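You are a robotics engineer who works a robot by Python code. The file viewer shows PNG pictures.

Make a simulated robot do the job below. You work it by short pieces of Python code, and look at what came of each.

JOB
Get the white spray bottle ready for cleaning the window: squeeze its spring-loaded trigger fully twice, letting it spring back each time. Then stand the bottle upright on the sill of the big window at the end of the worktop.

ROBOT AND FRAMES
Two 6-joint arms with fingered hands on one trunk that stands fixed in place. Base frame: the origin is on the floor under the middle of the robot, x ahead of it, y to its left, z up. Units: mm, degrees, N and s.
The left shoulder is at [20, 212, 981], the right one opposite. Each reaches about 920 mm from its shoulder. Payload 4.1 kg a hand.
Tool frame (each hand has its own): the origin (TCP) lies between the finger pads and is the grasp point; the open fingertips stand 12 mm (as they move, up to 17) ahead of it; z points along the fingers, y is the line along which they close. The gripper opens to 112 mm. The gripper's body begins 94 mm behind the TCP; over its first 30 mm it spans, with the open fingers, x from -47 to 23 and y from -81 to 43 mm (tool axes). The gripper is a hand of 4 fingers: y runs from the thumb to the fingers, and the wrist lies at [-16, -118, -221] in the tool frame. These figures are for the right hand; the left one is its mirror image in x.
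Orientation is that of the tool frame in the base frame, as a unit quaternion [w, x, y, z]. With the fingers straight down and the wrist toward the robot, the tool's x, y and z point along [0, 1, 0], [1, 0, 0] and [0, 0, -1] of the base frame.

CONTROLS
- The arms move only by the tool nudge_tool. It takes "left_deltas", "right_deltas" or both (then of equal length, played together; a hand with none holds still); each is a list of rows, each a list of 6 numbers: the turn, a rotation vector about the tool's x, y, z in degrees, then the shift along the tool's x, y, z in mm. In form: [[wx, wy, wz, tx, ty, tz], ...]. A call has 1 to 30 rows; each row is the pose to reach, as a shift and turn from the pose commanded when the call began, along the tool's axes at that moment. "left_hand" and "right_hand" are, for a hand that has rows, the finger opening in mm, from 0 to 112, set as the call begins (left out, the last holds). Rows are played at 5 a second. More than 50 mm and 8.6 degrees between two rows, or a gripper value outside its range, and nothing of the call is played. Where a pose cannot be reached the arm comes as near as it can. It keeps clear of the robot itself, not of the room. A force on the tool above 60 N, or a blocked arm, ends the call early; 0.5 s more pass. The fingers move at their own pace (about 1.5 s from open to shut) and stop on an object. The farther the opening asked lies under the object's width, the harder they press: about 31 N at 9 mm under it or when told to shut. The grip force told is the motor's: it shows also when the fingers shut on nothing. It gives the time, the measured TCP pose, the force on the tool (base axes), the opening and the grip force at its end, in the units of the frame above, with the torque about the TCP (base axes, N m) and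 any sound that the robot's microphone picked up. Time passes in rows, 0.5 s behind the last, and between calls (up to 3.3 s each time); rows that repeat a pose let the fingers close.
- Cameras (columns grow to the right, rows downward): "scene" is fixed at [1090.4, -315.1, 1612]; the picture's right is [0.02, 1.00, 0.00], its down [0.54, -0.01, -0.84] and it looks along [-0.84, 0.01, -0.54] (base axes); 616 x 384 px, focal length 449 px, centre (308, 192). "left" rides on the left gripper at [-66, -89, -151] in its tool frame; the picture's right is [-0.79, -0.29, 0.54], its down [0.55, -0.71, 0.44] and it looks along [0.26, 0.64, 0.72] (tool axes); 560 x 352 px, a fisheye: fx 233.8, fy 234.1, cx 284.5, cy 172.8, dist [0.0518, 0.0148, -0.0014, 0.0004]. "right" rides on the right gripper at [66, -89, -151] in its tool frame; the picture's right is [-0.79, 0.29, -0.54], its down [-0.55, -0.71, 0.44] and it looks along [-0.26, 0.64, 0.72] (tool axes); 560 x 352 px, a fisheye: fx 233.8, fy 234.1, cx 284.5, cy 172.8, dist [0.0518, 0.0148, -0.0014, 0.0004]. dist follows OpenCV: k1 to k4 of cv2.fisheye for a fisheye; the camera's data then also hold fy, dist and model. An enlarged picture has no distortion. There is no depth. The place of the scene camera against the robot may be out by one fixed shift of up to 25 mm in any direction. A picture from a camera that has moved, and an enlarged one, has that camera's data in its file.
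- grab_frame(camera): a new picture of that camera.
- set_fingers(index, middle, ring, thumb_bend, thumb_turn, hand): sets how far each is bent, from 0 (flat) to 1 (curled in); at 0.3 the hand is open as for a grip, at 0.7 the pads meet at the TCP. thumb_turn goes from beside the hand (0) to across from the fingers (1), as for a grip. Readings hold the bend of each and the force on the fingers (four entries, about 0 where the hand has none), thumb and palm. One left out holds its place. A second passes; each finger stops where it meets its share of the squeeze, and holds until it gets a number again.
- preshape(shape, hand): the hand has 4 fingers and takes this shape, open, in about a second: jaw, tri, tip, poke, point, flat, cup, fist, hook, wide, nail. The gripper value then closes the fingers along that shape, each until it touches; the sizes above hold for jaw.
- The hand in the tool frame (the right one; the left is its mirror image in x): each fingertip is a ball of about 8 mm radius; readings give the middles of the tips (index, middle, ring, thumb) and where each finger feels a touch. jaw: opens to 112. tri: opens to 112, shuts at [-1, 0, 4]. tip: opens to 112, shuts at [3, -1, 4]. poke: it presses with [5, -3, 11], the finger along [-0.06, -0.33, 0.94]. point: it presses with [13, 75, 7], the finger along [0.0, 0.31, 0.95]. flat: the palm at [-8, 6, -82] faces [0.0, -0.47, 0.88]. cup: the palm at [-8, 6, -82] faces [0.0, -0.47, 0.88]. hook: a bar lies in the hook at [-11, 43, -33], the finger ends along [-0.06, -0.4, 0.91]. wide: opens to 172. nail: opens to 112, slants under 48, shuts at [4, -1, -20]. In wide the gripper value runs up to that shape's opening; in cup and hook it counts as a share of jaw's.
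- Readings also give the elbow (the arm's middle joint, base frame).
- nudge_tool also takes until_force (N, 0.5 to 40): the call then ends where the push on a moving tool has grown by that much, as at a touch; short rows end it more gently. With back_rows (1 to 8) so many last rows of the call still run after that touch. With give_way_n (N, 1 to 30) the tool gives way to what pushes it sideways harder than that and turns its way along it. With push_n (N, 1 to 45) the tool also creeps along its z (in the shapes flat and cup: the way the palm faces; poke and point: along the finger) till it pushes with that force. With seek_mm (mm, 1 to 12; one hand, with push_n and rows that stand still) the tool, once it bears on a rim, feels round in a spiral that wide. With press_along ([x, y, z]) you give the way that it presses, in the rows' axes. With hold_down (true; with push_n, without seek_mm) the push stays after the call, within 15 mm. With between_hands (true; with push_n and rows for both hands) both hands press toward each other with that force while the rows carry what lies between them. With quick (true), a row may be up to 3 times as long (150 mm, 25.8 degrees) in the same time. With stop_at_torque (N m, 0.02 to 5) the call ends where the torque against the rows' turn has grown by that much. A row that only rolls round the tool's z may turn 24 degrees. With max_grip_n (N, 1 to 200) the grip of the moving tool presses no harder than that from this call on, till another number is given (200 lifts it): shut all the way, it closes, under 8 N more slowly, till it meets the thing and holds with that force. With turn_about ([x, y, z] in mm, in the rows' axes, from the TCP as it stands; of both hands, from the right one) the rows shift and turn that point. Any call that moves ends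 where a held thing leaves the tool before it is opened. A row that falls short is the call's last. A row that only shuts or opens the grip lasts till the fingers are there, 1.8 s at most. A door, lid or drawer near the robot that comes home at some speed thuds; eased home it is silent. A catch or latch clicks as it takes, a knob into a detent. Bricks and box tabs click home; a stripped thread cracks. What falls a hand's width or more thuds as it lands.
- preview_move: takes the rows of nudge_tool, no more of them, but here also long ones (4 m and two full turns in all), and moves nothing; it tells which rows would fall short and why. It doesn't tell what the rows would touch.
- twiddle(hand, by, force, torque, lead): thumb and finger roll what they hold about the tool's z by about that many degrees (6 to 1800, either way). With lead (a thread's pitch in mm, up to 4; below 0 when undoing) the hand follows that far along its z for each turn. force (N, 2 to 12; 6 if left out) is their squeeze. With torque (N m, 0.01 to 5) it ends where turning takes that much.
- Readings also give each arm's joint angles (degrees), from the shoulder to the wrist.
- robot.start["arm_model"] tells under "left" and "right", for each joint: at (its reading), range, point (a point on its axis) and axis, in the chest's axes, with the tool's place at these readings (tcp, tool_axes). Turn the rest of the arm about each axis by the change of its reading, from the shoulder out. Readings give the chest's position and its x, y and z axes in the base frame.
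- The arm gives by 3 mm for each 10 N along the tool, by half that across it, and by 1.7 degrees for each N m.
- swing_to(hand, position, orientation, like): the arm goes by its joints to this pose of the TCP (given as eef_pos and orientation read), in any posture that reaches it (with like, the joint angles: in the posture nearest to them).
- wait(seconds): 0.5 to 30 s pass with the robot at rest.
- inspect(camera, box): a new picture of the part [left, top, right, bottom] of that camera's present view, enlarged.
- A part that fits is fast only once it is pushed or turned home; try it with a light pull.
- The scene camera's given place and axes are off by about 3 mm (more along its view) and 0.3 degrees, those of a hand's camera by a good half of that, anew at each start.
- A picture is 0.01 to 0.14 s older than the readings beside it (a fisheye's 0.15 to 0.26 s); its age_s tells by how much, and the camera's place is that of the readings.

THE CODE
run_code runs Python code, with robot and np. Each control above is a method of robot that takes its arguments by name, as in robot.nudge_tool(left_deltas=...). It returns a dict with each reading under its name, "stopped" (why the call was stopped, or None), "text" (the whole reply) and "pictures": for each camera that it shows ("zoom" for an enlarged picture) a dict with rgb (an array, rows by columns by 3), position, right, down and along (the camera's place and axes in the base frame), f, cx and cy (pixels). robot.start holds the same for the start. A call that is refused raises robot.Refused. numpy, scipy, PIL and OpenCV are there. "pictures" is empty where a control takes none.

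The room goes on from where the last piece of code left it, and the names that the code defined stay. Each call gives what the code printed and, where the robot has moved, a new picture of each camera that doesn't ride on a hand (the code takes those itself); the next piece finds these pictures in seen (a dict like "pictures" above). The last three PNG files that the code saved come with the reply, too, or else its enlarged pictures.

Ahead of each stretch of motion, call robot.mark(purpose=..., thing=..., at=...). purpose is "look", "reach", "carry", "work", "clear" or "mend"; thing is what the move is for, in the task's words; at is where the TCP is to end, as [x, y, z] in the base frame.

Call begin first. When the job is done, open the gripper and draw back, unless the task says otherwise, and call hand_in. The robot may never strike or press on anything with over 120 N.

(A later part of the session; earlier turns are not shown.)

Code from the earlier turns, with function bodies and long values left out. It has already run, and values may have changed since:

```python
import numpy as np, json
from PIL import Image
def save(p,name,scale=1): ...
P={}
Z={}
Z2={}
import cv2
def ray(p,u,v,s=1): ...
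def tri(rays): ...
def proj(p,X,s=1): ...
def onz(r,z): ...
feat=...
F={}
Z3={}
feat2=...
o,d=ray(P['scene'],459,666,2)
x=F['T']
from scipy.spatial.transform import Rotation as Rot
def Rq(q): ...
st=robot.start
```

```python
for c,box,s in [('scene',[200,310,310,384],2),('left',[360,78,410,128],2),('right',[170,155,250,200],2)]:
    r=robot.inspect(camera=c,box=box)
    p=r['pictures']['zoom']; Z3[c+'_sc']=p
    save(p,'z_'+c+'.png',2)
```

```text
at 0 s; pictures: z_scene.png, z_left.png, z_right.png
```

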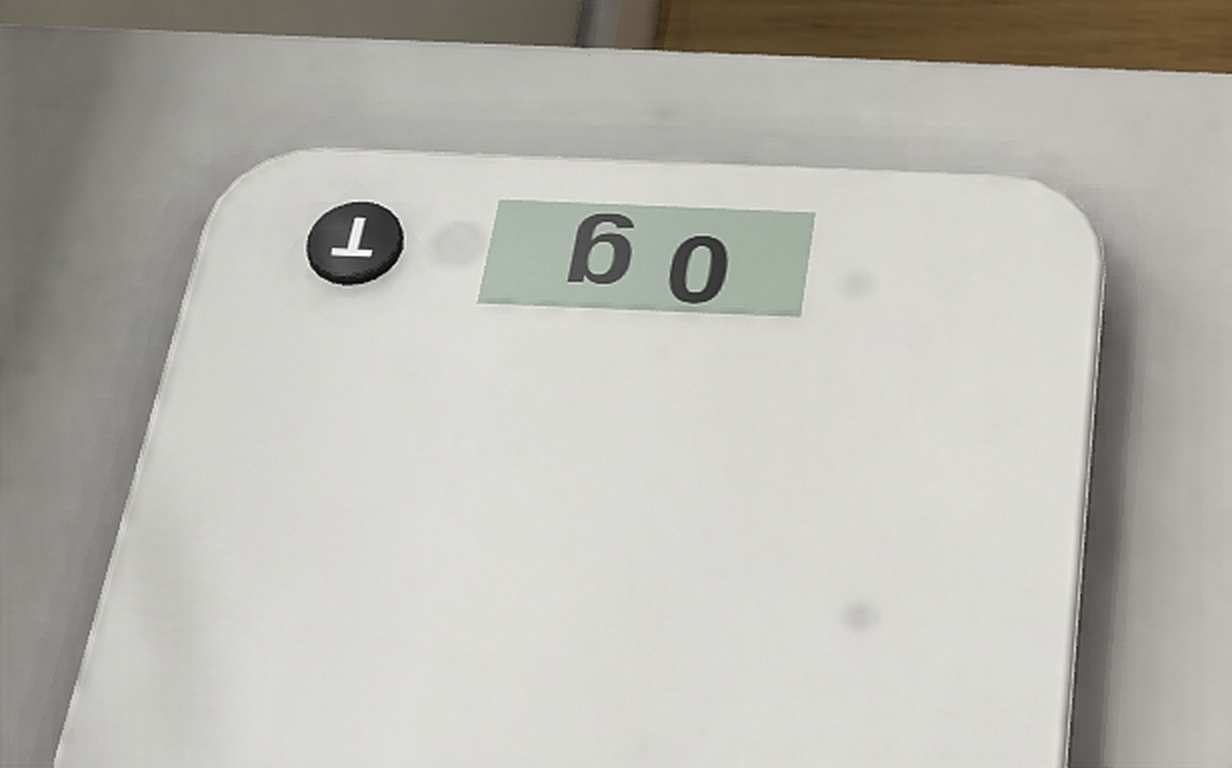

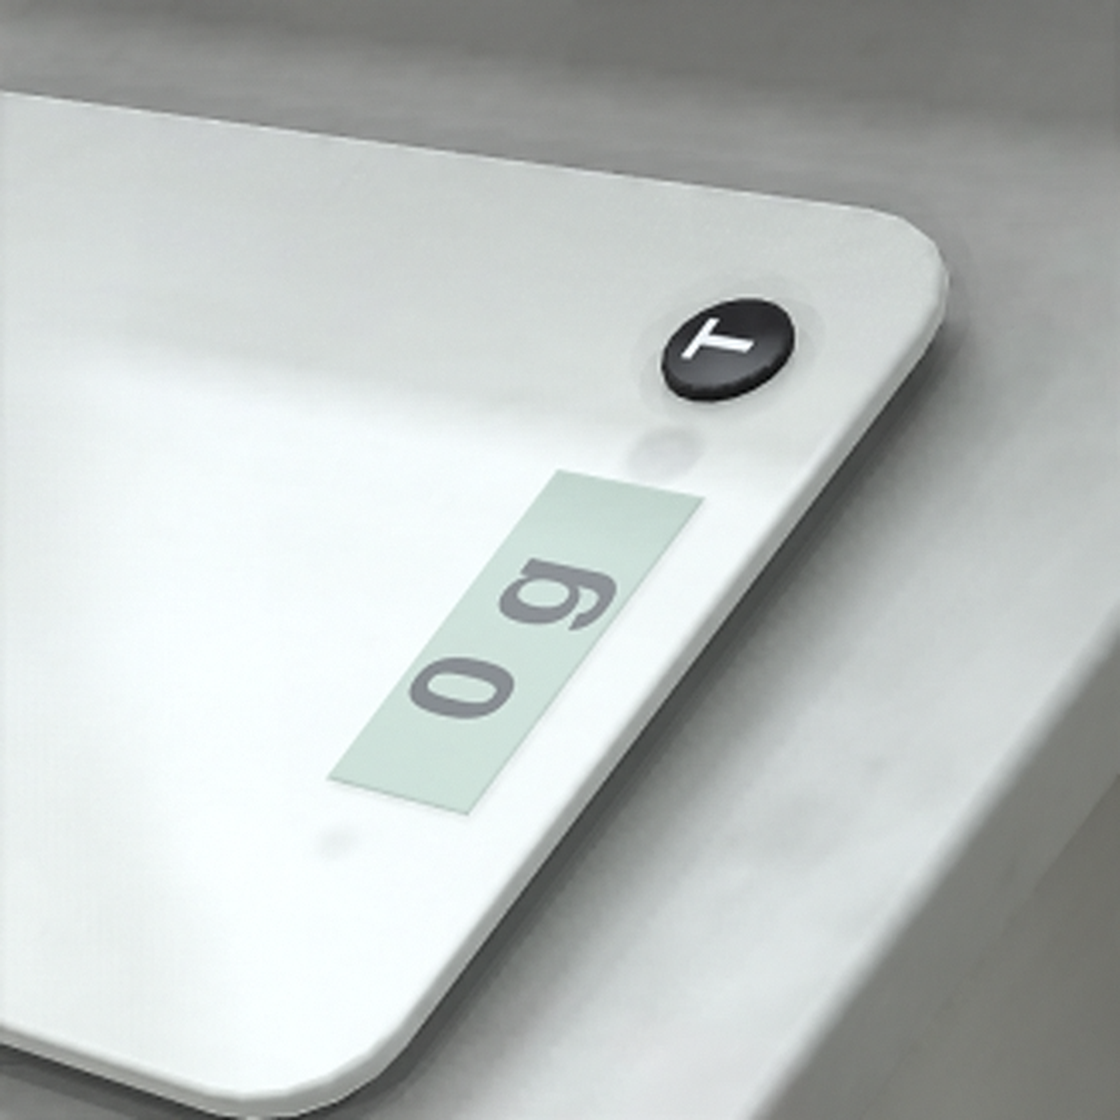

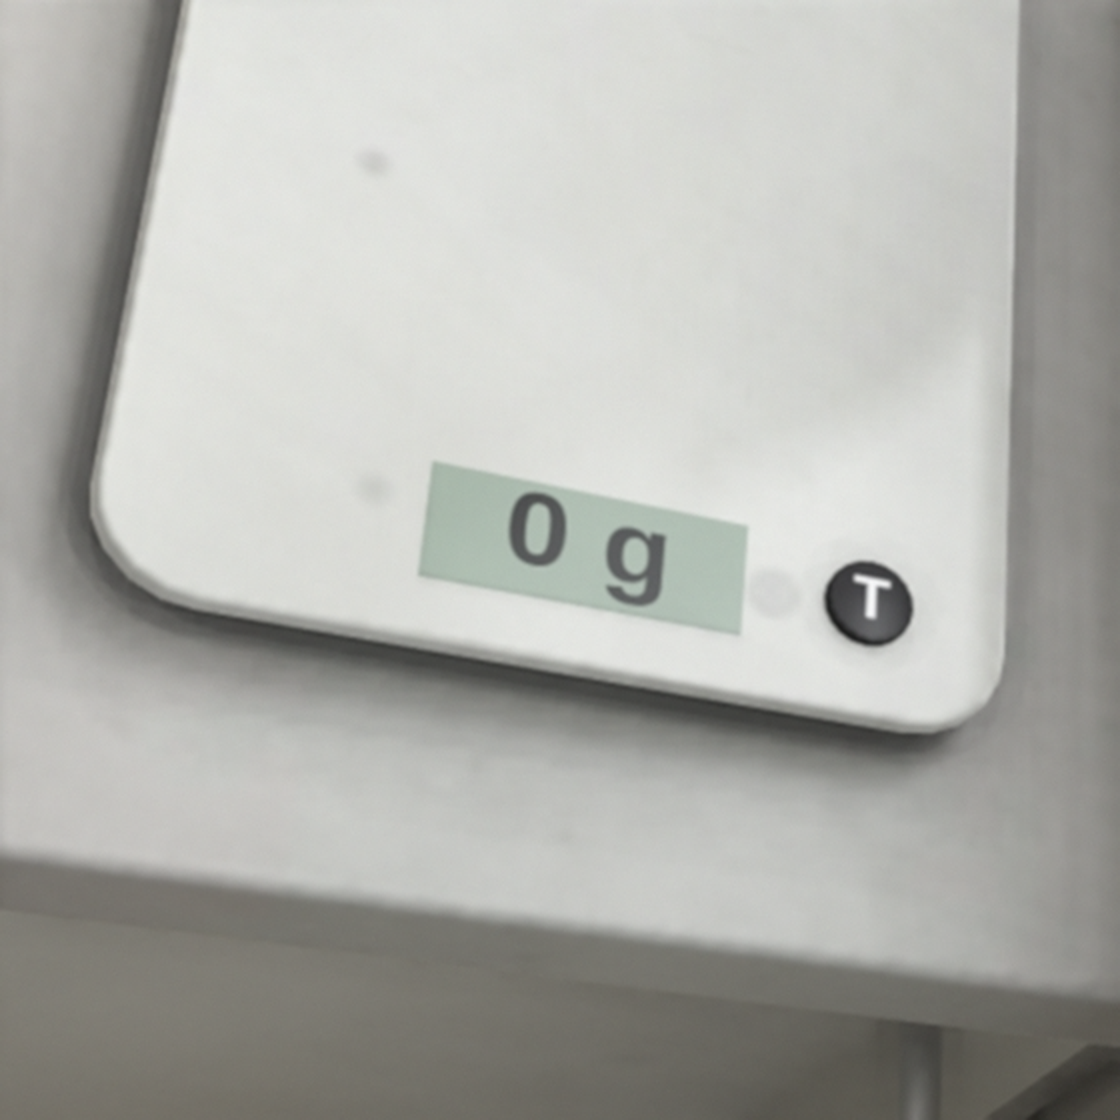

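```python
from scipy.optimize import least_squares
obs={}  # name -> list of (cam, ray dir, sigma_rad)
def add(k,cam,p,uv,sig): obs.setdefault(k,[]).append((cam,ray(p,*uv,2)[1],sig))
for k,(l,r_,s_) in feat.items():
    if k.startswith('trig_tip'): continue
    sg=0.0005 if k.startswith(('seam','rib')) else 0.0015
    add(k,'left',Z2['left'],l,sg);add(k,'right',Z2['right'],r_,sg)
    if s_: add(k,'scene',Z2['scene'],s_,sg)
for k,(l,r_) in feat2.items():
    if k in('T','scale0','disp1','disp2','disp3','disp4'): continue
    sg=0.003 if k.startswith('wt') else 0.0018
    add(k,'left',Z3['left'],l,sg);add(k,'right',Z3['right'],r_,sg)
add('spot','scene',Z3['scene_sc'],(859,617),0.001)
for k,(s_,l,r_) in {'d1':((801,317),(328,778),(433,461)),'d2':((815,212),(468,814),(418,576)),'d3':((499,200),(704,497),(740,634)),'d4':((478,302),(558,470),(748,526)),'z0':((698,269),(462,688),(538,529))}.items():
    add(k,'scene',Z3['scene_sc'],s_,0.0004);add(k,'left',Z3['left_sc'],l,0.0004);add(k,'right',Z3['right_sc'],r_,0.0004)
known=[]
tipsW={h:np.array(st[h+'_fingertips'])@Rq(st[h+'_orientation']).T+np.array(st[h+'_eef_pos']) for h in ['left','right']}
for i,uv in enumerate([(604,626),(495,616),(391,566),(872,375)]): known.append(('scene',ray(Z3['scene225'],*uv,2)[1],tipsW['right'][i],0.002))
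for i,uv in enumerate([(381,622),(505,660),(637,662)]): known.append(('scene',ray(Z3['scene420'],*uv,2)[1],tipsW['left'][i],0.002))
cams=['scene','left','right'];names=list(obs)
X0=np.array([tri([(P[c]['position'],d) for c,d,s in obs[k] if c!='scene'])[0] for k in names])
def res(v):
    cp={c:(P[c]['position']+v[6*i:6*i+3],Rot.from_rotvec(np.radians(v[6*i+3:6*i+6])).as_matrix()) for i,c in enumerate(cams)}
    X=v[18:].reshape(-1,3);out=[]
    for k,x in zip(names,X):
        for c,d,s in obs[k]:
            u=x-cp[c][0];u/=np.linalg.norm(u);out+=list(np.cross(u,cp[c][1]@d)/s)
    for c,d,x,s in known:
        u=x-cp[c][0];u/=np.linalg.norm(u);out+=list(np.cross(u,cp[c][1]@d)/s)
    out+=list(v[0:3]/15)+list(v[3:6]/0.25)+list(v[6:9]/1.7)+list(v[9:12]/0.22)+list(v[12:15]/1.7)+list(v[15:18]/0.22)
    return np.array(out)
sol=least_squares(res,np.r_[np.zeros(18),X0.ravel()])
np.set_printoptions(precision=2,suppress=True)
print(sol.cost,len(sol.fun)); print(sol.x[:18].reshape(3,6))
cov=np.linalg.inv(sol.jac.T@sol.jac); sd=np.sqrt(np.diag(cov))
for k,x,s in zip(names,sol.x[18:].reshape(-1,3),sd[18:].reshape(-1,3)): F[k]=x;print(k,x,s)
CORR={c:(sol.x[6*i:6*i+3],Rot.from_rotvec(np.radians(sol.x[6*i+3:6*i+6])).as_matrix()) for i,c in enumerate(cams)}
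```

```text
5.0509376028205395 219
[[  5.77   6.32 -10.92  -0.07  -0.16  -0.07]
 [  0.75  -0.51  -0.18  -0.17   0.04   0.1 ]
 [ -0.93   0.     0.04   0.08   0.08  -0.12]]
seam_rear [ 625.82 -116.5  1149.14] [1.58 1.05 1.33]
seam_front [ 657.13 -174.14 1152.56] [1.64 1.08 1.37]
rib1top [ 619.44 -129.55 1138.38] [1.69 1.05 1.42]
rib1bot [ 621.12 -131.6  1127.13] [1.7  1.06 1.44]
rib4top [ 627.56 -145.52 1138.95] [1.71 1.05 1.43]
rib4bot [ 629.61 -147.52 1127.28] [1.73 1.06 1.46]
noz_top_front_right [ 658.37 -191.68 1147.64] [1.83 1.17 1.5 ]
noz_bot_front_right [ 658.3  -192.05 1133.92] [1.82 1.17 1.53]
noz_top_front_left [ 670.82 -185.09 1147.95] [1.86 1.19 1.52]
trig_knee_front_right [ 653.82 -181.76 1101.54] [1.81 1.19 1.6 ]
sill_front_far [1096.2  -568.13 1035.67] [15.62  7.78  7.  ]
sill_reveal [1084.95 -629.72 1032.97] [16.43  9.38  7.48]
sill_back_far [1066.13 -706.97 1039.  ] [17.53 11.75  7.99]
frame_joint [1023.42 -708.25 1036.27] [16.31 11.52  7.88]
frame_top [1009.29 -703.23 1085.99] [15.82 11.25  6.82]
gasket [1008.29 -731.03 1088.12] [16.48 12.3   7.04]
wt_far [1051.03 -616.61  887.89] [23.1  13.26 14.86]
wt_near [ 438.97 -573.91  884.5 ] [ 4.37  7.91 10.21]
spot [ 594.34 -353.59  901.44] [1.84 1.39 2.2 ]
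d1 [ 531.17 -366.72  901.27] [1.66 1.21 1.94]
d2 [ 507.43 -365.01  901.43] [1.64 1.19 1.92]
d3 [ 503.54 -424.37  901.43] [1.68 1.28 1.96]
d4 [ 526.92 -426.01  901.41] [1.69 1.29 1.97]
z0 [ 520.16 -386.03  901.29] [1.66 1.23 1.94]
at 0 s; pictures: none, as the robot has not moved
```

```python
CAMCORR_TOOL={}
for h in ['left','right']:
    R=Rq(st[h+'_orientation']); CAMCORR_TOOL[h]=(R.T@CORR[h][0],R.T@CORR[h][1]@R)
def fix(p,c,Rtool=None):
    q=dict(p)
    if c=='scene' or Rtool is None: dp,dR=CORR[c]
    else: dp=Rtool@CAMCORR_TOOL[c][0]; dR=Rtool@CAMCORR_TOOL[c][1]@Rtool.T
    q['position']=np.array(p['position'])+dp
    for k in ['right','down','along']: q[k]=dR@np.array(p[k])
    return q
S=fix(P['scene'],'scene');L3=fix(Z3['left'],'left');R3=fix(Z3['right'],'right')
def plane(p,a,b):
    o,d1=ray(p,*a,2);_,d2=ray(p,*b,2);n=np.cross(d1,d2);n/=np.linalg.norm(n);return n,n@o
def line(pl,xs=(300,500,700,900)):
    out=[]
    for x in xs:
        A=np.array([n[1:] for n,c in pl]);b=np.array([c-n[0]*x for n,c in pl])
        s=np.linalg.lstsq(A,b,rcond=None)[0];out.append([x,*s,np.abs(A@s-b).max()])
    return np.array(out)
print('front');print(line([plane(S,(284,765),(478,270)),plane(L3,(76,498),(1119,446)),plane(R3,(567,205),(641,1100))]))
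print('back');print(line([plane(S,(76,765),(300,385)),plane(L3,(201,379),(1119,208)),plane(R3,(716,331),(775,650))]))
for z in (1030,1035,1040):
    print(z,[onz(ray(S,*uv,2),z) for uv in [(284,765),(478,270),(76,765),(300,385),(443,170)]])
    print(z,[onz(ray(L3,*uv,2),z) for uv in [(76,498),(1119,446),(201,379),(1119,208)]])
    print(z,[onz(ray(R3,*uv,2),z) for uv in [(567,199),(641,1100),(716,331),(775,650)]])
print('wt edge')
for z in (875,880,885):
    print(z,[onz(ray(S,*uv,2),z) for uv in [(355,624),(1230,657)]],[onz(ray(L3,*uv,2),z) for uv in [(828,617),(460,1115)]],[onz(ray(R3,*uv,2),z) for uv in [(565,1033),(0,962)]])
# bottle frame
fw=F['seam_front']-F['seam_rear'];fw[2]=0;fw/=np.linalg.norm(fw);print(fw,np.degrees(np.arctan2(fw[1],fw[0])))
sd_=np.cross([0,0,1],fw)
# rectified picture in bottle plane
def rect(p,o,ex,ey,xr,yr,ppm=4):
    xs=np.arange(xr[0],xr[1],1/ppm);ys=np.arange(yr[1],yr[0],-1/ppm)
    Xg,Yg=np.meshgrid(xs,ys);W=o+Xg.reshape(-1,1)*ex+Yg.reshape(-1,1)*ey
    uv=proj(p,W).astype(np.float32)
    im=cv2.remap(p['rgb'].astype(np.uint8),uv[:,0].reshape(Xg.shape),uv[:,1].reshape(Xg.shape),cv2.INTER_CUBIC).copy()
    ov=im.copy()
    for x in range(int(np.ceil(xr[0]/10)*10),int(xr[1]),10):
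        u=int((x-xr[0])*ppm);cv2.line(ov,(u,0),(u,im.shape[0]),(255,0,0) if x%50==0 else (0,0,255),1)
        if x%20==0: cv2.putText(im,str(x),(u+2,12),0,0.4,(255,255,0),1);cv2.putText(ov,str(x),(u+2,12),0,0.4,(255,255,0),1)
    for y in range(int(np.ceil(yr[0]/10)*10),int(yr[1]),10):
        v=int((yr[1]-y)*ppm);cv2.line(ov,(0,v),(im.shape[1],v),(255,0,0) if y%50==0 else (0,0,255),1)
        if y%20==0: cv2.putText(im,str(y),(2,v-2),0,0.4,(255,255,0),1);cv2.putText(ov,str(y),(2,v-2),0,0.4,(255,255,0),1)
    return cv2.addWeighted(im,0.7,ov,0.3,0)
o=F['seam_rear'].copy();o[2]=0
ims=[rect(fix(Z[c],c),o,fw,np.array([0,0,1.]),(-50,110),(850,1180),3) for c in ['right','left','scene']]
Image.fromarray(np.hstack(ims)).save('rect.png')
```

```text
front
[[ 300.   -515.44 1029.02    1.28]
 [ 500.   -525.61 1033.45    1.82]
 [ 700.   -535.79 1037.87    2.37]
 [ 900.   -545.96 1042.29    2.91]]
back
[[ 300.   -671.12 1024.14    2.37]
 [ 500.   -675.12 1031.88    0.72]
 [ 700.   -679.12 1039.62    0.93]
 [ 900.   -683.13 1047.36    2.59]]
1030 [array([ 703.92, -537.93, 1030.  ]), array([ -99.85, -490.63, 1030.  ]), array([ 701.22, -685.25, 1030.  ]), array([ 206.03, -664.54, 1030.  ]), array([-529.09, -603.51, 1030.  ])]
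1030 [array([1107.93, -575.47, 1030.  ]), array([ 309.29, -514.05, 1030.  ]), array([1037.15, -719.67, 1030.  ]), array([ 362.28, -668.58, 1030.  ])]
1030 [array([1110.45, -573.42, 1030.  ]), array([ 358.63, -520.41, 1030.  ]), array([1036.49, -716.1 , 1030.  ]), array([ 677. , -689.3, 1030. ])]
1035 [array([ 707.35, -535.92, 1035.  ]), array([ -89.38, -489.04, 1035.  ]), array([ 704.68, -681.95, 1035.  ]), array([ 213.82, -661.42, 1035.  ]), array([-514.87, -600.93, 1035.  ])]
1035 [array([1095.96, -568.24, 1035.  ]), array([ 307.98, -507.64, 1035.  ]), array([1026.12, -710.51, 1035.  ]), array([ 360.27, -660.11, 1035.  ])]
1035 [array([1099.09, -569.08, 1035.  ]), array([ 357.3 , -516.78, 1035.  ]), array([1026.12, -709.86, 1035.  ]), array([ 671.42, -683.42, 1035.  ])]
1040 [array([ 710.79, -533.91, 1040.  ]), array([ -78.91, -487.45, 1040.  ]), array([ 708.13, -678.66, 1040.  ]), array([ 221.61, -658.31, 1040.  ]), array([-500.64, -598.35, 1040.  ])]
1040 [array([1083.98, -561.01, 1040.  ]), array([ 306.68, -501.23, 1040.  ]), array([1015.09, -701.36, 1040.  ]), array([ 358.26, -651.63, 1040.  ])]
1040 [array([1087.73, -564.75, 1040.  ]), array([ 355.96, -513.16, 1040.  ]), array([1015.74, -703.62, 1040.  ]), array([ 665.84, -677.54, 1040.  ])]
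wt edge
875 [array([ 432.34, -573.78,  875.  ]), array([492.59, 322.33, 875.  ])] [array([ 441.95, -583.78,  875.  ]), array([ 469.41, -182.29,  875.  ])] [array([ 443.03, -579.79,  875.  ]), array([ 462.82, -262.47,  875.  ])]
880 [array([ 436.92, -571.96,  880.  ]), array([496.75, 317.98, 880.  ])] [array([ 439.78, -578.59,  880.  ]), array([ 466.98, -180.89,  880.  ])] [array([ 441.29, -576.66,  880.  ]), array([ 460.89, -262.34,  880.  ])]
885 [array([ 441.49, -570.13,  885.  ]), array([500.9 , 313.63, 885.  ])] [array([ 437.6, -573.4,  885. ]), array([ 464.54, -179.5 ,  885.  ])] [array([ 439.55, -573.54,  885.  ]), array([ 458.97, -262.21,  885.  ])]
[ 0.48 -0.88  0.  ] -61.48879570222459
at 0 s; pictures: rect.png
```

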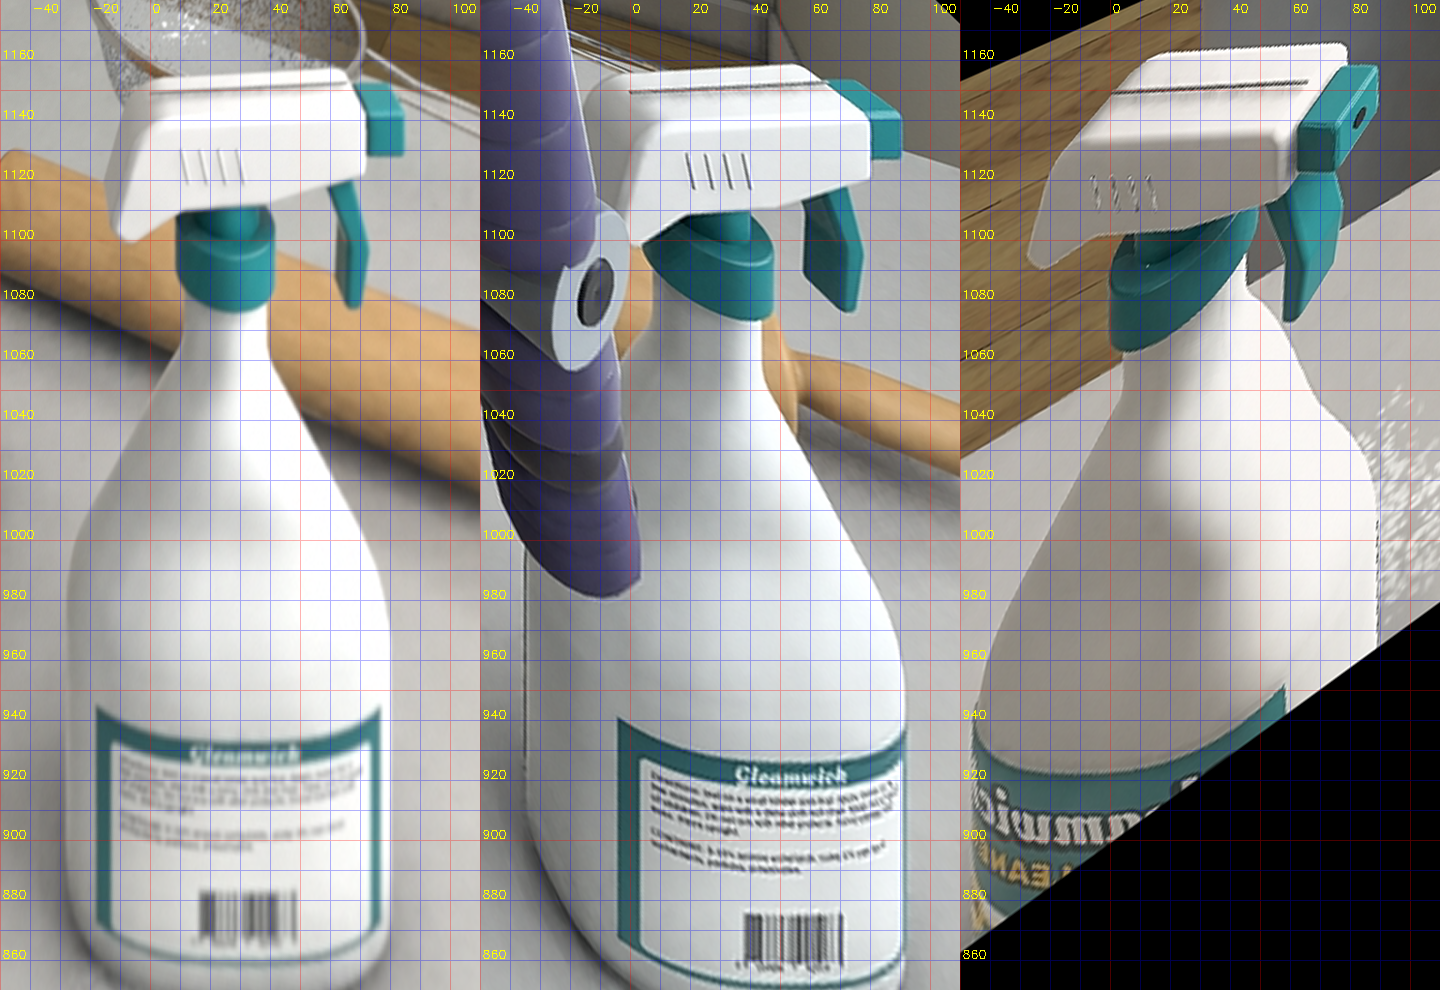

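```python
AM=st['arm_model']['right'];CH=np.array([0.4,0.4,980.2])
def fk(q,am=AM):
    R=np.eye(3);t=np.zeros(3);pts=[]
    for i in range(7):
        p=np.array(am['point'][i]);pts.append(R@p+t+CH)
        a=np.array(am['axis'][i]);n=np.linalg.norm(a)
        if n<1e-6: continue
        Ri=Rot.from_rotvec(a/n*np.radians(q[i]-am['at'][i])).as_matrix()
        t=t+R@(p-Ri@p);R=R@Ri
    return R@np.array(am['tcp'])+t+CH,R@np.array(am['tool_axes']).T,np.array(pts)
rng=np.array(AM['range']);idx=[0,1,3,4,5,6]
def ik(p,R,q0):
    def f(v):
        q=np.zeros(7);q[idx]=v;pp,RR,_=fk(q)
        return np.r_[pp-p,200*Rot.from_matrix(RR@R.T).as_rotvec()]
    s=least_squares(f,np.clip(np.array(q0)[idx],rng[idx,0]+.1,rng[idx,1]-.1),bounds=(rng[idx,0],rng[idx,1]))
    q=np.zeros(7);q[idx]=s.x;return q,np.linalg.norm(s.fun)
def Rside(yaw):
    y=np.array([np.cos(np.radians(yaw)),np.sin(np.radians(yaw)),0]);x=np.array([0,0,1.]);return np.stack([x,y,np.cross(x,y)],1)
print(fk(AM['at'])[:2], Rq(st['right_orientation']))
axis0=F['seam_rear']+25*fw;print(axis0)
G=np.array([axis0[0],axis0[1],1081.]);RG=Rside(-61.5)
rs=np.random.RandomState(0)
def allik(p,R):
    sols=[]
    for k in range(40):
        q,e=ik(p,R,rs.uniform(rng[:,0],rng[:,1]))
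        if e<0.5 and not any(np.abs(q-s).max()<1 for s in sols): sols.append(q)
    return sols
for nm,p,R in [('grasp',G,RG),('pre',G-90*RG[:,2],RG),('sill-90',np.array([560,-600,1232.]),Rside(-90)),('sill-75',np.array([600,-600,1232.]),Rside(-75)),('sill-120',np.array([560,-600,1232.]),Rside(-120))]:
    print(nm)
    for q in allik(p,R): print('  ',q,'elbow',fk(q)[2][3],'wrist',fk(q)[2][5])
```

```text
(array([ 306.6, -348.1, 1253.6]), array([[ 0.48,  0.88,  0.  ],
       [ 0.88, -0.48,  0.  ],
       [ 0.  ,  0.  , -1.  ]])) [[ 0.48  0.88  0.  ]
 [ 0.88 -0.48  0.  ]
 [ 0.    0.   -1.  ]]
[ 637.76 -138.47 1149.14]
grasp
   [-22.57  32.37   0.   116.81  33.59 -66.61  53.66] elbow [ 232.76 -229.76 1287.58] wrist [ 386.84 -140.15 1064.44]
pre
   [-21.52  23.04   0.   135.06  30.79 -73.91  59.12] elbow [ 187.03 -262.4  1311.2 ] wrist [ 307.74 -183.09 1064.44]
sill-90
   [ 20.3    7.18   0.    93.63  33.67 -27.17  39.93] elbow [  97.79 -363.49 1313.1 ] wrist [ 338.69 -481.74 1215.44]
sill-75
   [ 25.95  12.79   0.    91.57 -13.59 -22.34  84.57] elbow [ 126.29 -381.65 1296.02] wrist [ 355.62 -543.07 1215.46]
   [ 37.79  14.     0.    75.15 111.55  18.18 -39.02] elbow [ 119.37 -404.45 1284.97] wrist [ 355.64 -543.01 1215.45]
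sill-120
   [  17.2    14.61    0.    105.91 -129.77   67.58 -142.37] elbow [ 143.64 -367.72 1296.93] wrist [ 427.49 -386.92 1215.51]
   [  7.88  16.58   0.    82.78  63.88 -63.4   12.87] elbow [ 160.03 -348.47 1299.03] wrist [ 427.49 -386.92 1215.44]
at 0 s; pictures: none, as the robot has not moved
```

```python
AX=np.array([axis0[0],axis0[1],0]);up=np.array([0,0,1.])
def bp(a,b,z): return AX+a*fw+b*sd_+z*up
def circ(r,z,rb=None):
    t=np.linspace(0,2*np.pi,60);return np.array([bp(r*np.cos(u),(rb or r)*np.sin(u),z) for u in t])
def overlay(p,curves,s=2):
    im=cv2.resize(p['rgb'].astype(np.uint8),None,fx=s,fy=s,interpolation=cv2.INTER_CUBIC)
    for c in curves:
        uv=proj(p,np.array(c),s);cv2.polylines(im,[np.round(uv*8).astype(np.int32)],False,(255,0,0),1,cv2.LINE_AA,3)
    return im
# trigger side face points on the plane b=-7 from right and left cameras
def onb(r,b):
    o,d=r;t=(b-(o-AX)@sd_)/(d@sd_);x=o+t*d;return np.array([(x-AX)@fw,b,x[2]])
for b in (-6,-7,-8):
    print(b,'right',[onb(ray(fix(Z2['right'],'right'),*uv,2),b) for uv in [(858,609),(896,735),(881,822),(857,822),(850,715)]])
    print(b,'left',[onb(ray(fix(Z2['left'],'left'),*uv,2),b) for uv in [(644,465),(757,545),(834,660),(826,680),(722,565)]])
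    print(-b,'scene',[onb(ray(fix(Z2['scene'],'scene'),*uv,2),-b) for uv in [(398,575),(398,664),(427,655),(440,552)]])
cur=[circ(16.5,1088.5),circ(16.5,1104),circ(13.7,1072)]
for c in cams: Image.fromarray(overlay(fix(Z2[c],c),cur)).save('o_'+c+'.png')
```

```text
-6 right [array([  40.6 ,   -6.  , 1124.49]), array([  45.96,   -6.  , 1101.27]), array([  43.47,   -6.  , 1082.69]), array([  39.7 ,   -6.  , 1082.22]), array([  39.05,   -6.  , 1104.17])]
-6 left [array([  41.26,   -6.  , 1122.83]), array([  46.57,   -6.  , 1100.78]), array([  42.65,   -6.  , 1081.99]), array([  39.  ,   -6.  , 1082.48]), array([  39.35,   -6.  , 1105.7 ])]
6 scene [array([  46.02,    6.  , 1102.73]), array([  43.46,    6.  , 1083.72]), array([  38.32,    6.  , 1082.51]), array([  39.01,    6.  , 1103.23])]
-7 right [array([  40.27,   -7.  , 1125.23]), array([  45.62,   -7.  , 1102.07]), array([  43.14,   -7.  , 1083.54]), array([  39.37,   -7.  , 1083.07]), array([  38.72,   -7.  , 1104.96])]
-7 left [array([  40.21,   -7.  , 1123.72]), array([  45.5 ,   -7.  , 1101.73]), array([  41.6,   -7. , 1083. ]), array([  37.95,   -7.  , 1083.48]), array([  38.3 ,   -7.  , 1106.63])]
7 scene [array([  47.04,    7.  , 1104.31]), array([  44.49,    7.  , 1085.36]), array([  39.36,    7.  , 1084.16]), array([  40.05,    7.  , 1104.81])]
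-8 right [array([  39.94,   -8.  , 1125.97]), array([  45.28,   -8.  , 1102.87]), array([  42.8 ,   -8.  , 1084.39]), array([  39.05,   -8.  , 1083.92]), array([  38.4 ,   -8.  , 1105.75])]
-8 left [array([  39.16,   -8.  , 1124.6 ]), array([  44.43,   -8.  , 1102.68]), array([  40.54,   -8.  , 1084.01]), array([  36.9 ,   -8.  , 1084.49]), array([  37.26,   -8.  , 1107.57])]
8 scene [array([  48.07,    8.  , 1105.89]), array([  45.52,    8.  , 1087.  ]), array([  40.41,    8.  , 1085.8 ]), array([  41.1 ,    8.  , 1106.38])]
at 0 s; pictures: o_scene.png, o_left.png, o_right.png
```

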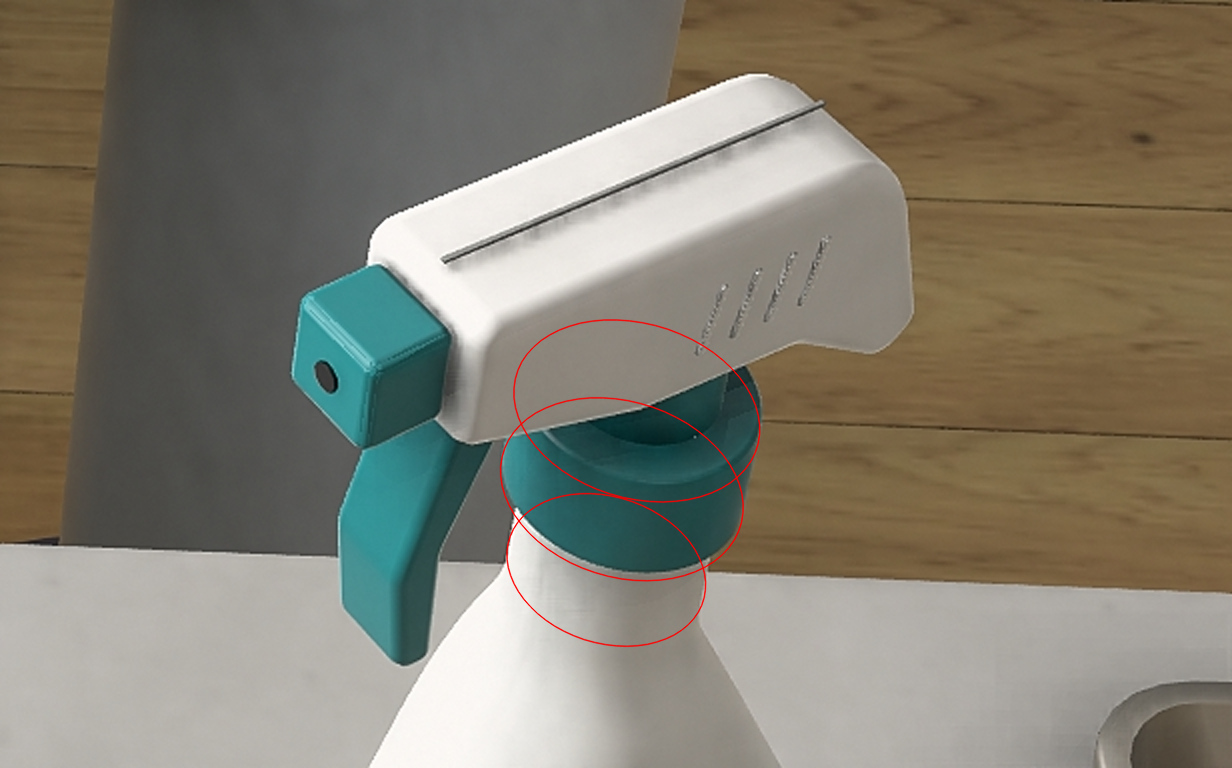

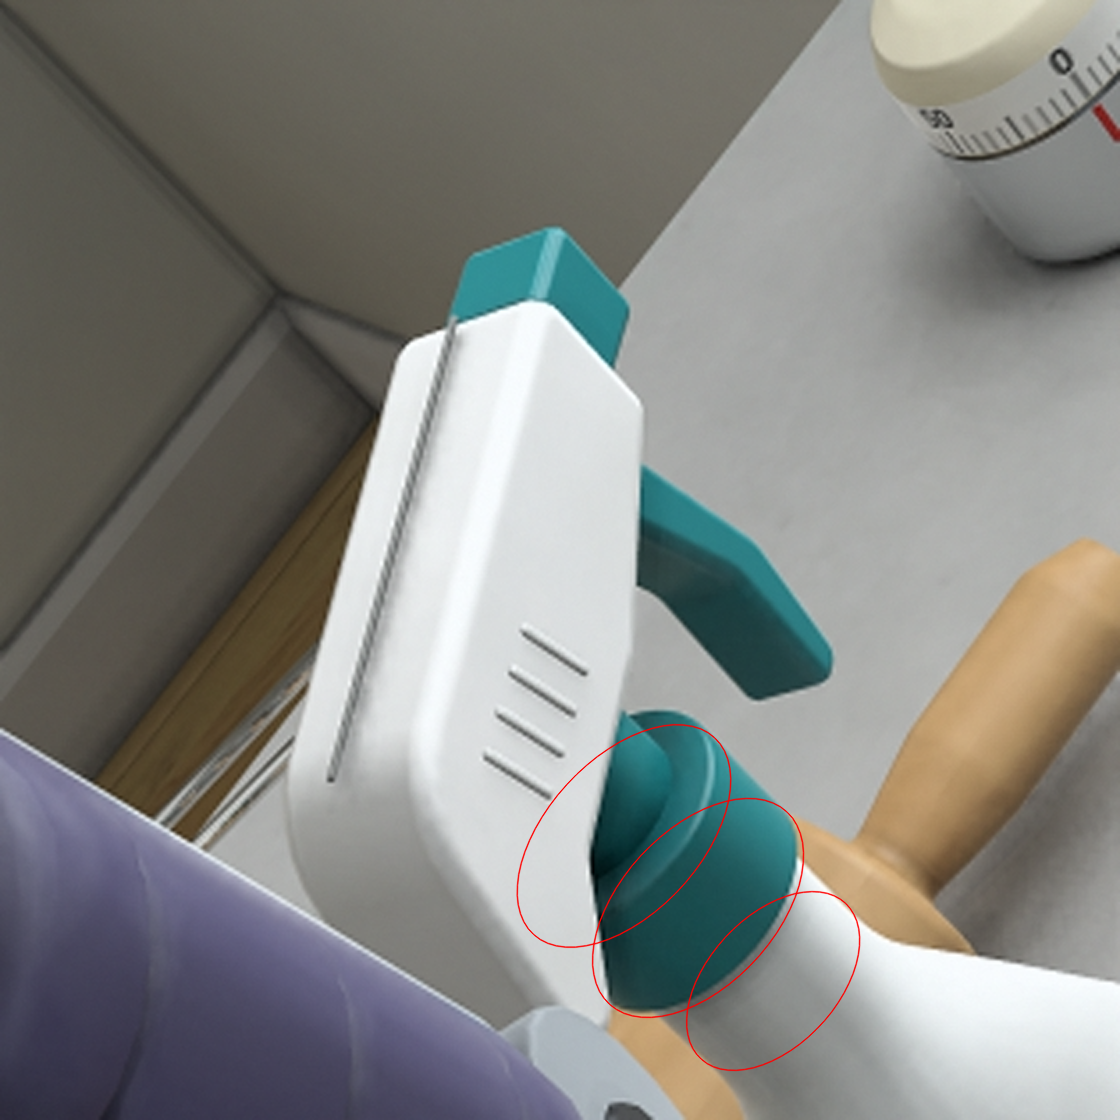

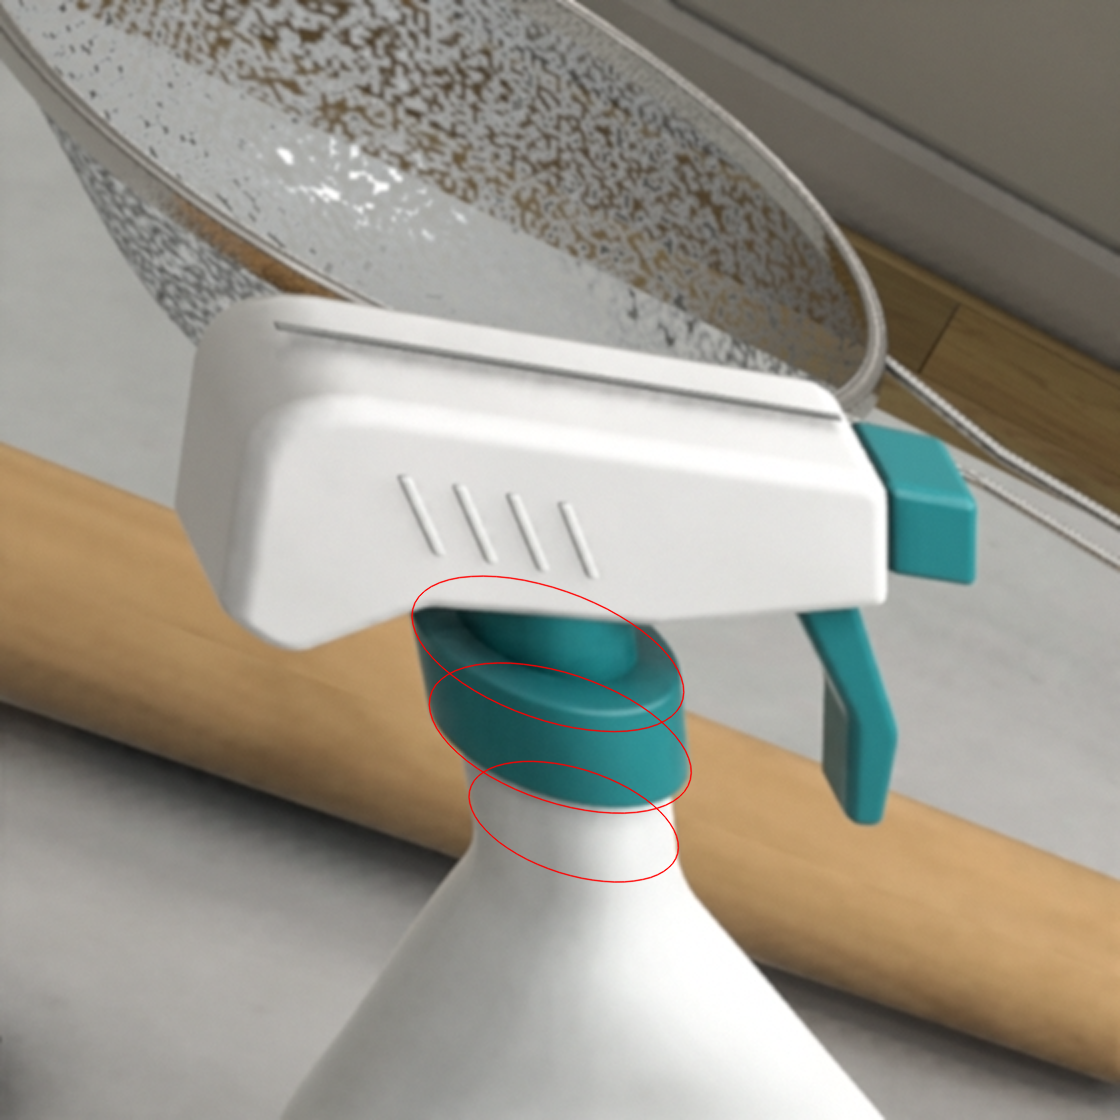

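```python
def pose(r): return np.array(r['right_eef_pos'],float),Rq(r['right_orientation'])
def rows_from(cur,poses):
    p0,R0=cur
    return [[*map(float,np.degrees(Rot.from_matrix(R0.T@R).as_rotvec())),*map(float,R0.T@(p-p0))] for p,R in poses]
def bez(cp,t):
    cp=[np.array(c,float) for c in cp]
    while len(cp)>1: cp=[(1-t)*a+t*b for a,b in zip(cp[:-1],cp[1:])]
    return cp[0]
def slerp(Ra,Rb,t): return Ra@Rot.from_rotvec(t*Rot.from_matrix(Ra.T@Rb).as_rotvec()).as_matrix()
def ease(t): return t*t*(3-2*t)
def show(r):
    for k in ['stopped','t']+[k for k in r if k.startswith('right_')]+[k for k in r if 'sound' in k]: print(k,r[k])
cur=pose(st)
G=np.array([axis0[0],axis0[1],1080.])+2*RG[:,2]
PRE=G-75*RG[:,2]
N=20
path=[(bez([cur[0],cur[0]+[90,10,-30],PRE-70*RG[:,2]+[0,0,10],PRE],ease(i/N)),slerp(cur[1],RG,ease(i/N))) for i in range(1,N+1)]
q=np.array(AM['at'])
for p,R in path:
    q,e=ik(p,R,q);pts=fk(q)[2]
    print(p.round(),q.round(),round(e,1),'cam',(p+R@[66,-89,-151]).round(),'wr',pts[5].round())
rows=rows_from(cur,path)
print(robot.preview_move(right_deltas=rows)['text'])
```

```text
[ 308. -347. 1254.] [-37. -17.   0.  97. -49.  91.  55.] 0.0 cam [ 260. -248. 1405.] wr [ 194. -307. 1475.]
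[ 313. -346. 1252.] [-36. -17.   0.  98. -48.  89.  56.] 0.0 cam [ 263. -250. 1404.] wr [ 195. -310. 1471.]
[ 322. -344. 1248.] [-34. -18.   0.  99. -48.  85.  58.] 0.0 cam [ 268. -253. 1402.] wr [ 197. -314. 1464.]
[ 334. -341. 1242.] [-32. -19.   0. 102. -47.  79.  61.] 0.0 cam [ 274. -256. 1398.] wr [ 199. -318. 1453.]
[ 349. -335. 1234.] [-30. -19.   0. 105. -47.  73.  65.] 0.0 cam [ 282. -257. 1390.] wr [ 202. -321. 1437.]
[ 367. -326. 1223.] [-27. -20.   0. 109. -47.  64.  70.] 0.0 cam [ 291. -257. 1380.] wr [ 206. -322. 1416.]
[ 386. -315. 1209.] [-24. -20.   0. 115. -49.  55.  78.] 0.0 cam [ 301. -255. 1365.] wr [ 212. -319. 1391.]
[ 407. -302. 1194.] [-20. -20.   0. 122. -54.  44.  88.] 0.0 cam [ 311. -251. 1347.] wr [ 219. -314. 1360.]
[ 429. -286. 1177.] [-16. -19.   0. 129. -66.  32. 105.] 0.0 cam [ 322. -245. 1325.] wr [ 227. -305. 1326.]
[ 450. -269. 1160.] [ -7. -17.   0. 136. -93.  20. 135.] 0.0 cam [ 332. -236. 1302.] wr [ 236. -293. 1290.]
[ 472. -252. 1143.] [   0.  -14.    0.  137. -129.   16.  172.] 6.6 cam [ 343. -226. 1277.] wr [ 249. -274. 1261.]
[ 492. -235. 1127.] [  -5.   -9.    0.  137. -121.   23.  172.] 29.5 cam [ 353. -216. 1252.] wr [ 270. -253. 1256.]
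[ 510. -220. 1113.] [  -9.   -5.    0.  135. -116.   26.  172.] 52.6 cam [ 363. -205. 1228.] wr [ 291. -238. 1256.]
[ 527. -206. 1102.] [ -11.   -2.    0.  132. -111.   27.  172.] 74.2 cam [ 372. -196. 1206.] wr [ 311. -227. 1256.]
[ 541. -195. 1093.] [ -12.    1.    0.  129. -108.   27.  172.] 93.1 cam [ 380. -187. 1187.] wr [ 329. -219. 1257.]
[ 553. -187. 1087.] [ -13.    4.    0.  127. -105.   27.  172.] 109.0 cam [ 386. -180. 1172.] wr [ 344. -214. 1258.]
[ 562. -180. 1083.] [ -14.    5.    0.  125. -102.   27.  172.] 121.5 cam [ 391. -174. 1161.] wr [ 356. -211. 1259.]
[ 568. -176. 1081.] [ -14.    7.    0.  123. -100.   27.  172.] 130.7 cam [ 395. -170. 1152.] wr [ 365. -210. 1260.]
[ 572. -174. 1080.] [-14.   7.   0. 122. -99.  27. 172.] 136.2 cam [ 398. -168. 1148.] wr [ 370. -209. 1261.]
[ 574. -173. 1080.] [-14.   8.   0. 122. -99.  27. 172.] 138.2 cam [ 398. -167. 1146.] wr [ 372. -209. 1261.]
right hand would fall short: row 11, 12, 13, 14, 15, 16, 17, 18, 19, 20 (row 11: joint 6 at its end (1 is at the shoulder); short by 9.0 mm and 2.0 degrees; another posture of the arm reaches the last pose)
right fingertips at the last pose, as now bent (base frame): [[608.0, -227.0, 1091.0], [608.0, -228.0, 1068.0], [605.0, -230.0, 1045.0], [545.0, -117.0, 1079.0]]
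at 0 s; pictures: scene
```

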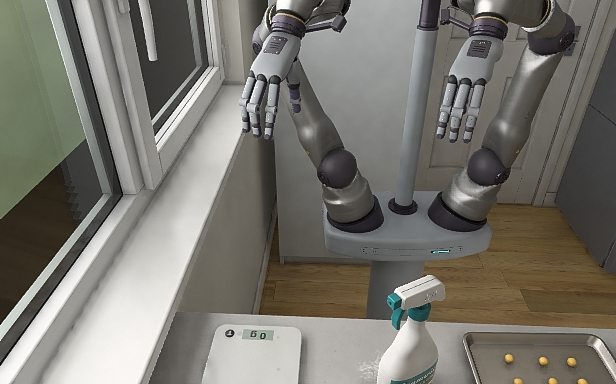

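```python
qs=np.array(AM['at'])
for back in (75,100):
    PRE=G-back*RG[:,2]
    qp,e=ik(PRE,RG,[-21.5,23,0,135,31,-74,59]);print(back,qp,e)
    for t in np.linspace(0,1,21):
        q=qs+(qp-qs)*t;p,R,pts=fk(q)
        tips=np.array([[12,63,12],[-34,64,8],[0,-64,10]])@R.T+p
        loc=np.stack([(tips-AX)@fw,(tips-AX)@sd_,tips[:,2]],1)
        print(round(t,2),p.round(),'cam',(p+R@[66,-89,-151]).round(),'wr',pts[5].round(),'tips(bottle)',loc.round().tolist())
```

```text
75 [-21.72  24.95   0.   131.84  31.2  -72.82  58.35] 2.9516663412949717e-13
0.0 [ 307. -348. 1254.] cam [ 260. -248. 1405.] wr [ 195. -306. 1475.] tips(bottle) [[73.0, -347.0, 1242.0], [98.0, -385.0, 1246.0], [-28.0, -426.0, 1244.0]]
0.05 [ 336. -309. 1240.] cam [ 276. -223. 1396.] wr [ 215. -292. 1460.] tips(bottle) [[47.0, -297.0, 1229.0], [77.0, -333.0, 1230.0], [-45.0, -386.0, 1231.0]]
0.1 [ 361. -269. 1227.] cam [ 291. -201. 1387.] wr [ 235. -279. 1444.] tips(bottle) [[20.0, -252.0, 1217.0], [52.0, -285.0, 1214.0], [-65.0, -348.0, 1218.0]]
0.15 [ 383. -230. 1215.] cam [ 305. -180. 1378.] wr [ 253. -267. 1427.] tips(bottle) [[-9.0, -211.0, 1205.0], [25.0, -242.0, 1198.0], [-87.0, -313.0, 1205.0]]
0.2 [ 401. -192. 1203.] cam [ 318. -162. 1368.] wr [ 270. -255. 1408.] tips(bottle) [[-38.0, -175.0, 1195.0], [-3.0, -203.0, 1184.0], [-109.0, -280.0, 1194.0]]
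0.25 [ 417. -155. 1193.] cam [ 330. -145. 1359.] wr [ 286. -244. 1388.] tips(bottle) [[-65.0, -142.0, 1187.0], [-30.0, -167.0, 1172.0], [-132.0, -250.0, 1185.0]]
0.3 [ 432. -122. 1185.] cam [ 341. -132. 1349.] wr [ 300. -235. 1367.] tips(bottle) [[-90.0, -112.0, 1181.0], [-55.0, -135.0, 1161.0], [-154.0, -222.0, 1177.0]]
0.35 [ 445.  -93. 1179.] cam [ 352. -121. 1339.] wr [ 312. -226. 1345.] tips(bottle) [[-110.0, -86.0, 1176.0], [-77.0, -107.0, 1152.0], [-173.0, -197.0, 1170.0]]
0.4 [ 459.  -68. 1173.] cam [ 363. -113. 1328.] wr [ 322. -218. 1323.] tips(bottle) [[-126.0, -62.0, 1174.0], [-95.0, -82.0, 1145.0], [-189.0, -172.0, 1165.0]]
0.45 [ 472.  -48. 1169.] cam [ 373. -107. 1317.] wr [ 331. -210. 1300.] tips(bottle) [[-136.0, -41.0, 1171.0], [-108.0, -59.0, 1139.0], [-202.0, -150.0, 1162.0]]
0.5 [ 487.  -33. 1166.] cam [ 383. -105. 1304.] wr [ 339. -204. 1276.] tips(bottle) [[-140.0, -22.0, 1170.0], [-115.0, -39.0, 1134.0], [-210.0, -129.0, 1159.0]]
0.55 [ 501.  -24. 1162.] cam [ 392. -104. 1291.] wr [ 344. -198. 1253.] tips(bottle) [[-138.0, -7.0, 1168.0], [-117.0, -22.0, 1129.0], [-213.0, -109.0, 1156.0]]
0.6 [ 517.  -21. 1157.] cam [ 401. -106. 1277.] wr [ 348. -193. 1230.] tips(bottle) [[-129.0, 6.0, 1164.0], [-112.0, -8.0, 1124.0], [-211.0, -91.0, 1153.0]]
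0.65 [ 532.  -24. 1152.] cam [ 407. -110. 1262.] wr [ 350. -189. 1206.] tips(bottle) [[-115.0, 15.0, 1160.0], [-102.0, 2.0, 1117.0], [-205.0, -75.0, 1148.0]]
0.7 [ 546.  -33. 1145.] cam [ 413. -116. 1246.] wr [ 350. -185. 1184.] tips(bottle) [[-96.0, 20.0, 1153.0], [-86.0, 9.0, 1110.0], [-193.0, -61.0, 1143.0]]
0.75 [ 559.  -47. 1136.] cam [ 416. -124. 1230.] wr [ 349. -182. 1161.] tips(bottle) [[-73.0, 21.0, 1145.0], [-66.0, 10.0, 1100.0], [-178.0, -51.0, 1135.0]]
0.8 [ 570.  -65. 1126.] cam [ 418. -132. 1212.] wr [ 346. -180. 1140.] tips(bottle) [[-46.0, 16.0, 1135.0], [-42.0, 7.0, 1090.0], [-158.0, -45.0, 1126.0]]
0.85 [ 577.  -88. 1115.] cam [ 416. -141. 1195.] wr [ 342. -178. 1119.] tips(bottle) [[-18.0, 5.0, 1124.0], [-16.0, -2.0, 1079.0], [-136.0, -42.0, 1116.0]]
0.9 [ 581. -115. 1103.] cam [ 413. -150. 1178.] wr [ 337. -177. 1100.] tips(bottle) [[10.0, -12.0, 1113.0], [11.0, -17.0, 1067.0], [-113.0, -44.0, 1104.0]]
0.95 [ 580. -143. 1091.] cam [ 407. -159. 1162.] wr [ 330. -176. 1081.] tips(bottle) [[38.0, -34.0, 1102.0], [39.0, -38.0, 1056.0], [-88.0, -51.0, 1092.0]]
1.0 [ 574. -173. 1080.] cam [ 398. -167. 1146.] wr [ 323. -175. 1063.] tips(bottle) [[63.0, -61.0, 1092.0], [64.0, -65.0, 1046.0], [-64.0, -63.0, 1080.0]]
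100 [-21.34  22.39   0.   136.67  30.47 -74.7   59.69] 1.484998445472694e-11
0.0 [ 307. -348. 1254.] cam [ 260. -248. 1405.] wr [ 195. -306. 1475.] tips(bottle) [[73.0, -347.0, 1242.0], [98.0, -385.0, 1246.0], [-28.0, -426.0, 1244.0]]
0.05 [ 336. -309. 1240.] cam [ 276. -224. 1395.] wr [ 215. -292. 1460.] tips(bottle) [[48.0, -298.0, 1228.0], [77.0, -334.0, 1229.0], [-45.0, -386.0, 1230.0]]
0.1 [ 360. -270. 1226.] cam [ 290. -201. 1385.] wr [ 234. -279. 1443.] tips(bottle) [[20.0, -253.0, 1215.0], [52.0, -287.0, 1213.0], [-65.0, -349.0, 1216.0]]
0.15 [ 381. -231. 1213.] cam [ 304. -181. 1375.] wr [ 252. -267. 1425.] tips(bottle) [[-9.0, -213.0, 1203.0], [25.0, -244.0, 1196.0], [-87.0, -315.0, 1203.0]]
0.2 [ 399. -193. 1200.] cam [ 315. -163. 1365.] wr [ 268. -256. 1405.] tips(bottle) [[-38.0, -177.0, 1192.0], [-3.0, -205.0, 1181.0], [-110.0, -283.0, 1191.0]]
0.25 [ 414. -157. 1190.] cam [ 327. -147. 1355.] wr [ 282. -246. 1385.] tips(bottle) [[-65.0, -145.0, 1183.0], [-30.0, -171.0, 1168.0], [-132.0, -254.0, 1181.0]]
0.3 [ 428. -124. 1181.] cam [ 337. -134. 1345.] wr [ 295. -237. 1363.] tips(bottle) [[-90.0, -117.0, 1177.0], [-55.0, -140.0, 1156.0], [-154.0, -227.0, 1172.0]]
0.35 [ 440.  -95. 1174.] cam [ 347. -124. 1334.] wr [ 307. -228. 1341.] tips(bottle) [[-110.0, -92.0, 1171.0], [-78.0, -113.0, 1147.0], [-174.0, -202.0, 1166.0]]
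0.4 [ 452.  -71. 1168.] cam [ 357. -116. 1323.] wr [ 316. -221. 1318.] tips(bottle) [[-126.0, -69.0, 1168.0], [-95.0, -89.0, 1139.0], [-190.0, -179.0, 1160.0]]
0.45 [ 465.  -52. 1164.] cam [ 366. -111. 1311.] wr [ 324. -214. 1294.] tips(bottle) [[-136.0, -49.0, 1165.0], [-108.0, -68.0, 1133.0], [-202.0, -158.0, 1156.0]]
0.5 [ 478.  -38. 1160.] cam [ 375. -109. 1299.] wr [ 330. -208. 1271.] tips(bottle) [[-140.0, -32.0, 1163.0], [-116.0, -49.0, 1128.0], [-210.0, -138.0, 1153.0]]
0.55 [ 492.  -29. 1156.] cam [ 383. -109. 1286.] wr [ 335. -203. 1247.] tips(bottle) [[-137.0, -18.0, 1161.0], [-117.0, -33.0, 1123.0], [-213.0, -120.0, 1150.0]]
0.6 [ 506.  -27. 1151.] cam [ 390. -112. 1272.] wr [ 337. -199. 1224.] tips(bottle) [[-129.0, -6.0, 1157.0], [-112.0, -21.0, 1117.0], [-212.0, -103.0, 1147.0]]
0.65 [ 520.  -31. 1146.] cam [ 396. -117. 1257.] wr [ 338. -195. 1201.] tips(bottle) [[-115.0, 1.0, 1153.0], [-102.0, -12.0, 1111.0], [-205.0, -89.0, 1143.0]]
0.7 [ 533.  -40. 1139.] cam [ 400. -124. 1241.] wr [ 337. -193. 1179.] tips(bottle) [[-95.0, 5.0, 1147.0], [-86.0, -7.0, 1103.0], [-193.0, -77.0, 1137.0]]
0.75 [ 544.  -55. 1131.] cam [ 402. -132. 1225.] wr [ 334. -190. 1157.] tips(bottle) [[-72.0, 3.0, 1139.0], [-65.0, -7.0, 1094.0], [-177.0, -68.0, 1130.0]]
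0.8 [ 554.  -75. 1121.] cam [ 402. -141. 1208.] wr [ 330. -189. 1136.] tips(bottle) [[-45.0, -3.0, 1129.0], [-41.0, -12.0, 1084.0], [-158.0, -63.0, 1122.0]]
0.85 [ 560.  -99. 1111.] cam [ 399. -151. 1192.] wr [ 325. -188. 1116.] tips(bottle) [[-17.0, -16.0, 1119.0], [-15.0, -23.0, 1074.0], [-136.0, -63.0, 1112.0]]
0.9 [ 562. -126. 1100.] cam [ 394. -161. 1176.] wr [ 318. -187. 1097.] tips(bottle) [[11.0, -34.0, 1109.0], [12.0, -40.0, 1063.0], [-112.0, -66.0, 1101.0]]
0.95 [ 559. -155. 1089.] cam [ 386. -170. 1160.] wr [ 310. -187. 1080.] tips(bottle) [[38.0, -57.0, 1100.0], [39.0, -62.0, 1054.0], [-88.0, -75.0, 1090.0]]
1.0 [ 552. -185. 1080.] cam [ 376. -179. 1146.] wr [ 301. -187. 1063.] tips(bottle) [[63.0, -86.0, 1092.0], [64.0, -90.0, 1046.0], [-64.0, -88.0, 1080.0]]
at 0 s; pictures: none, as the robot has not moved
```

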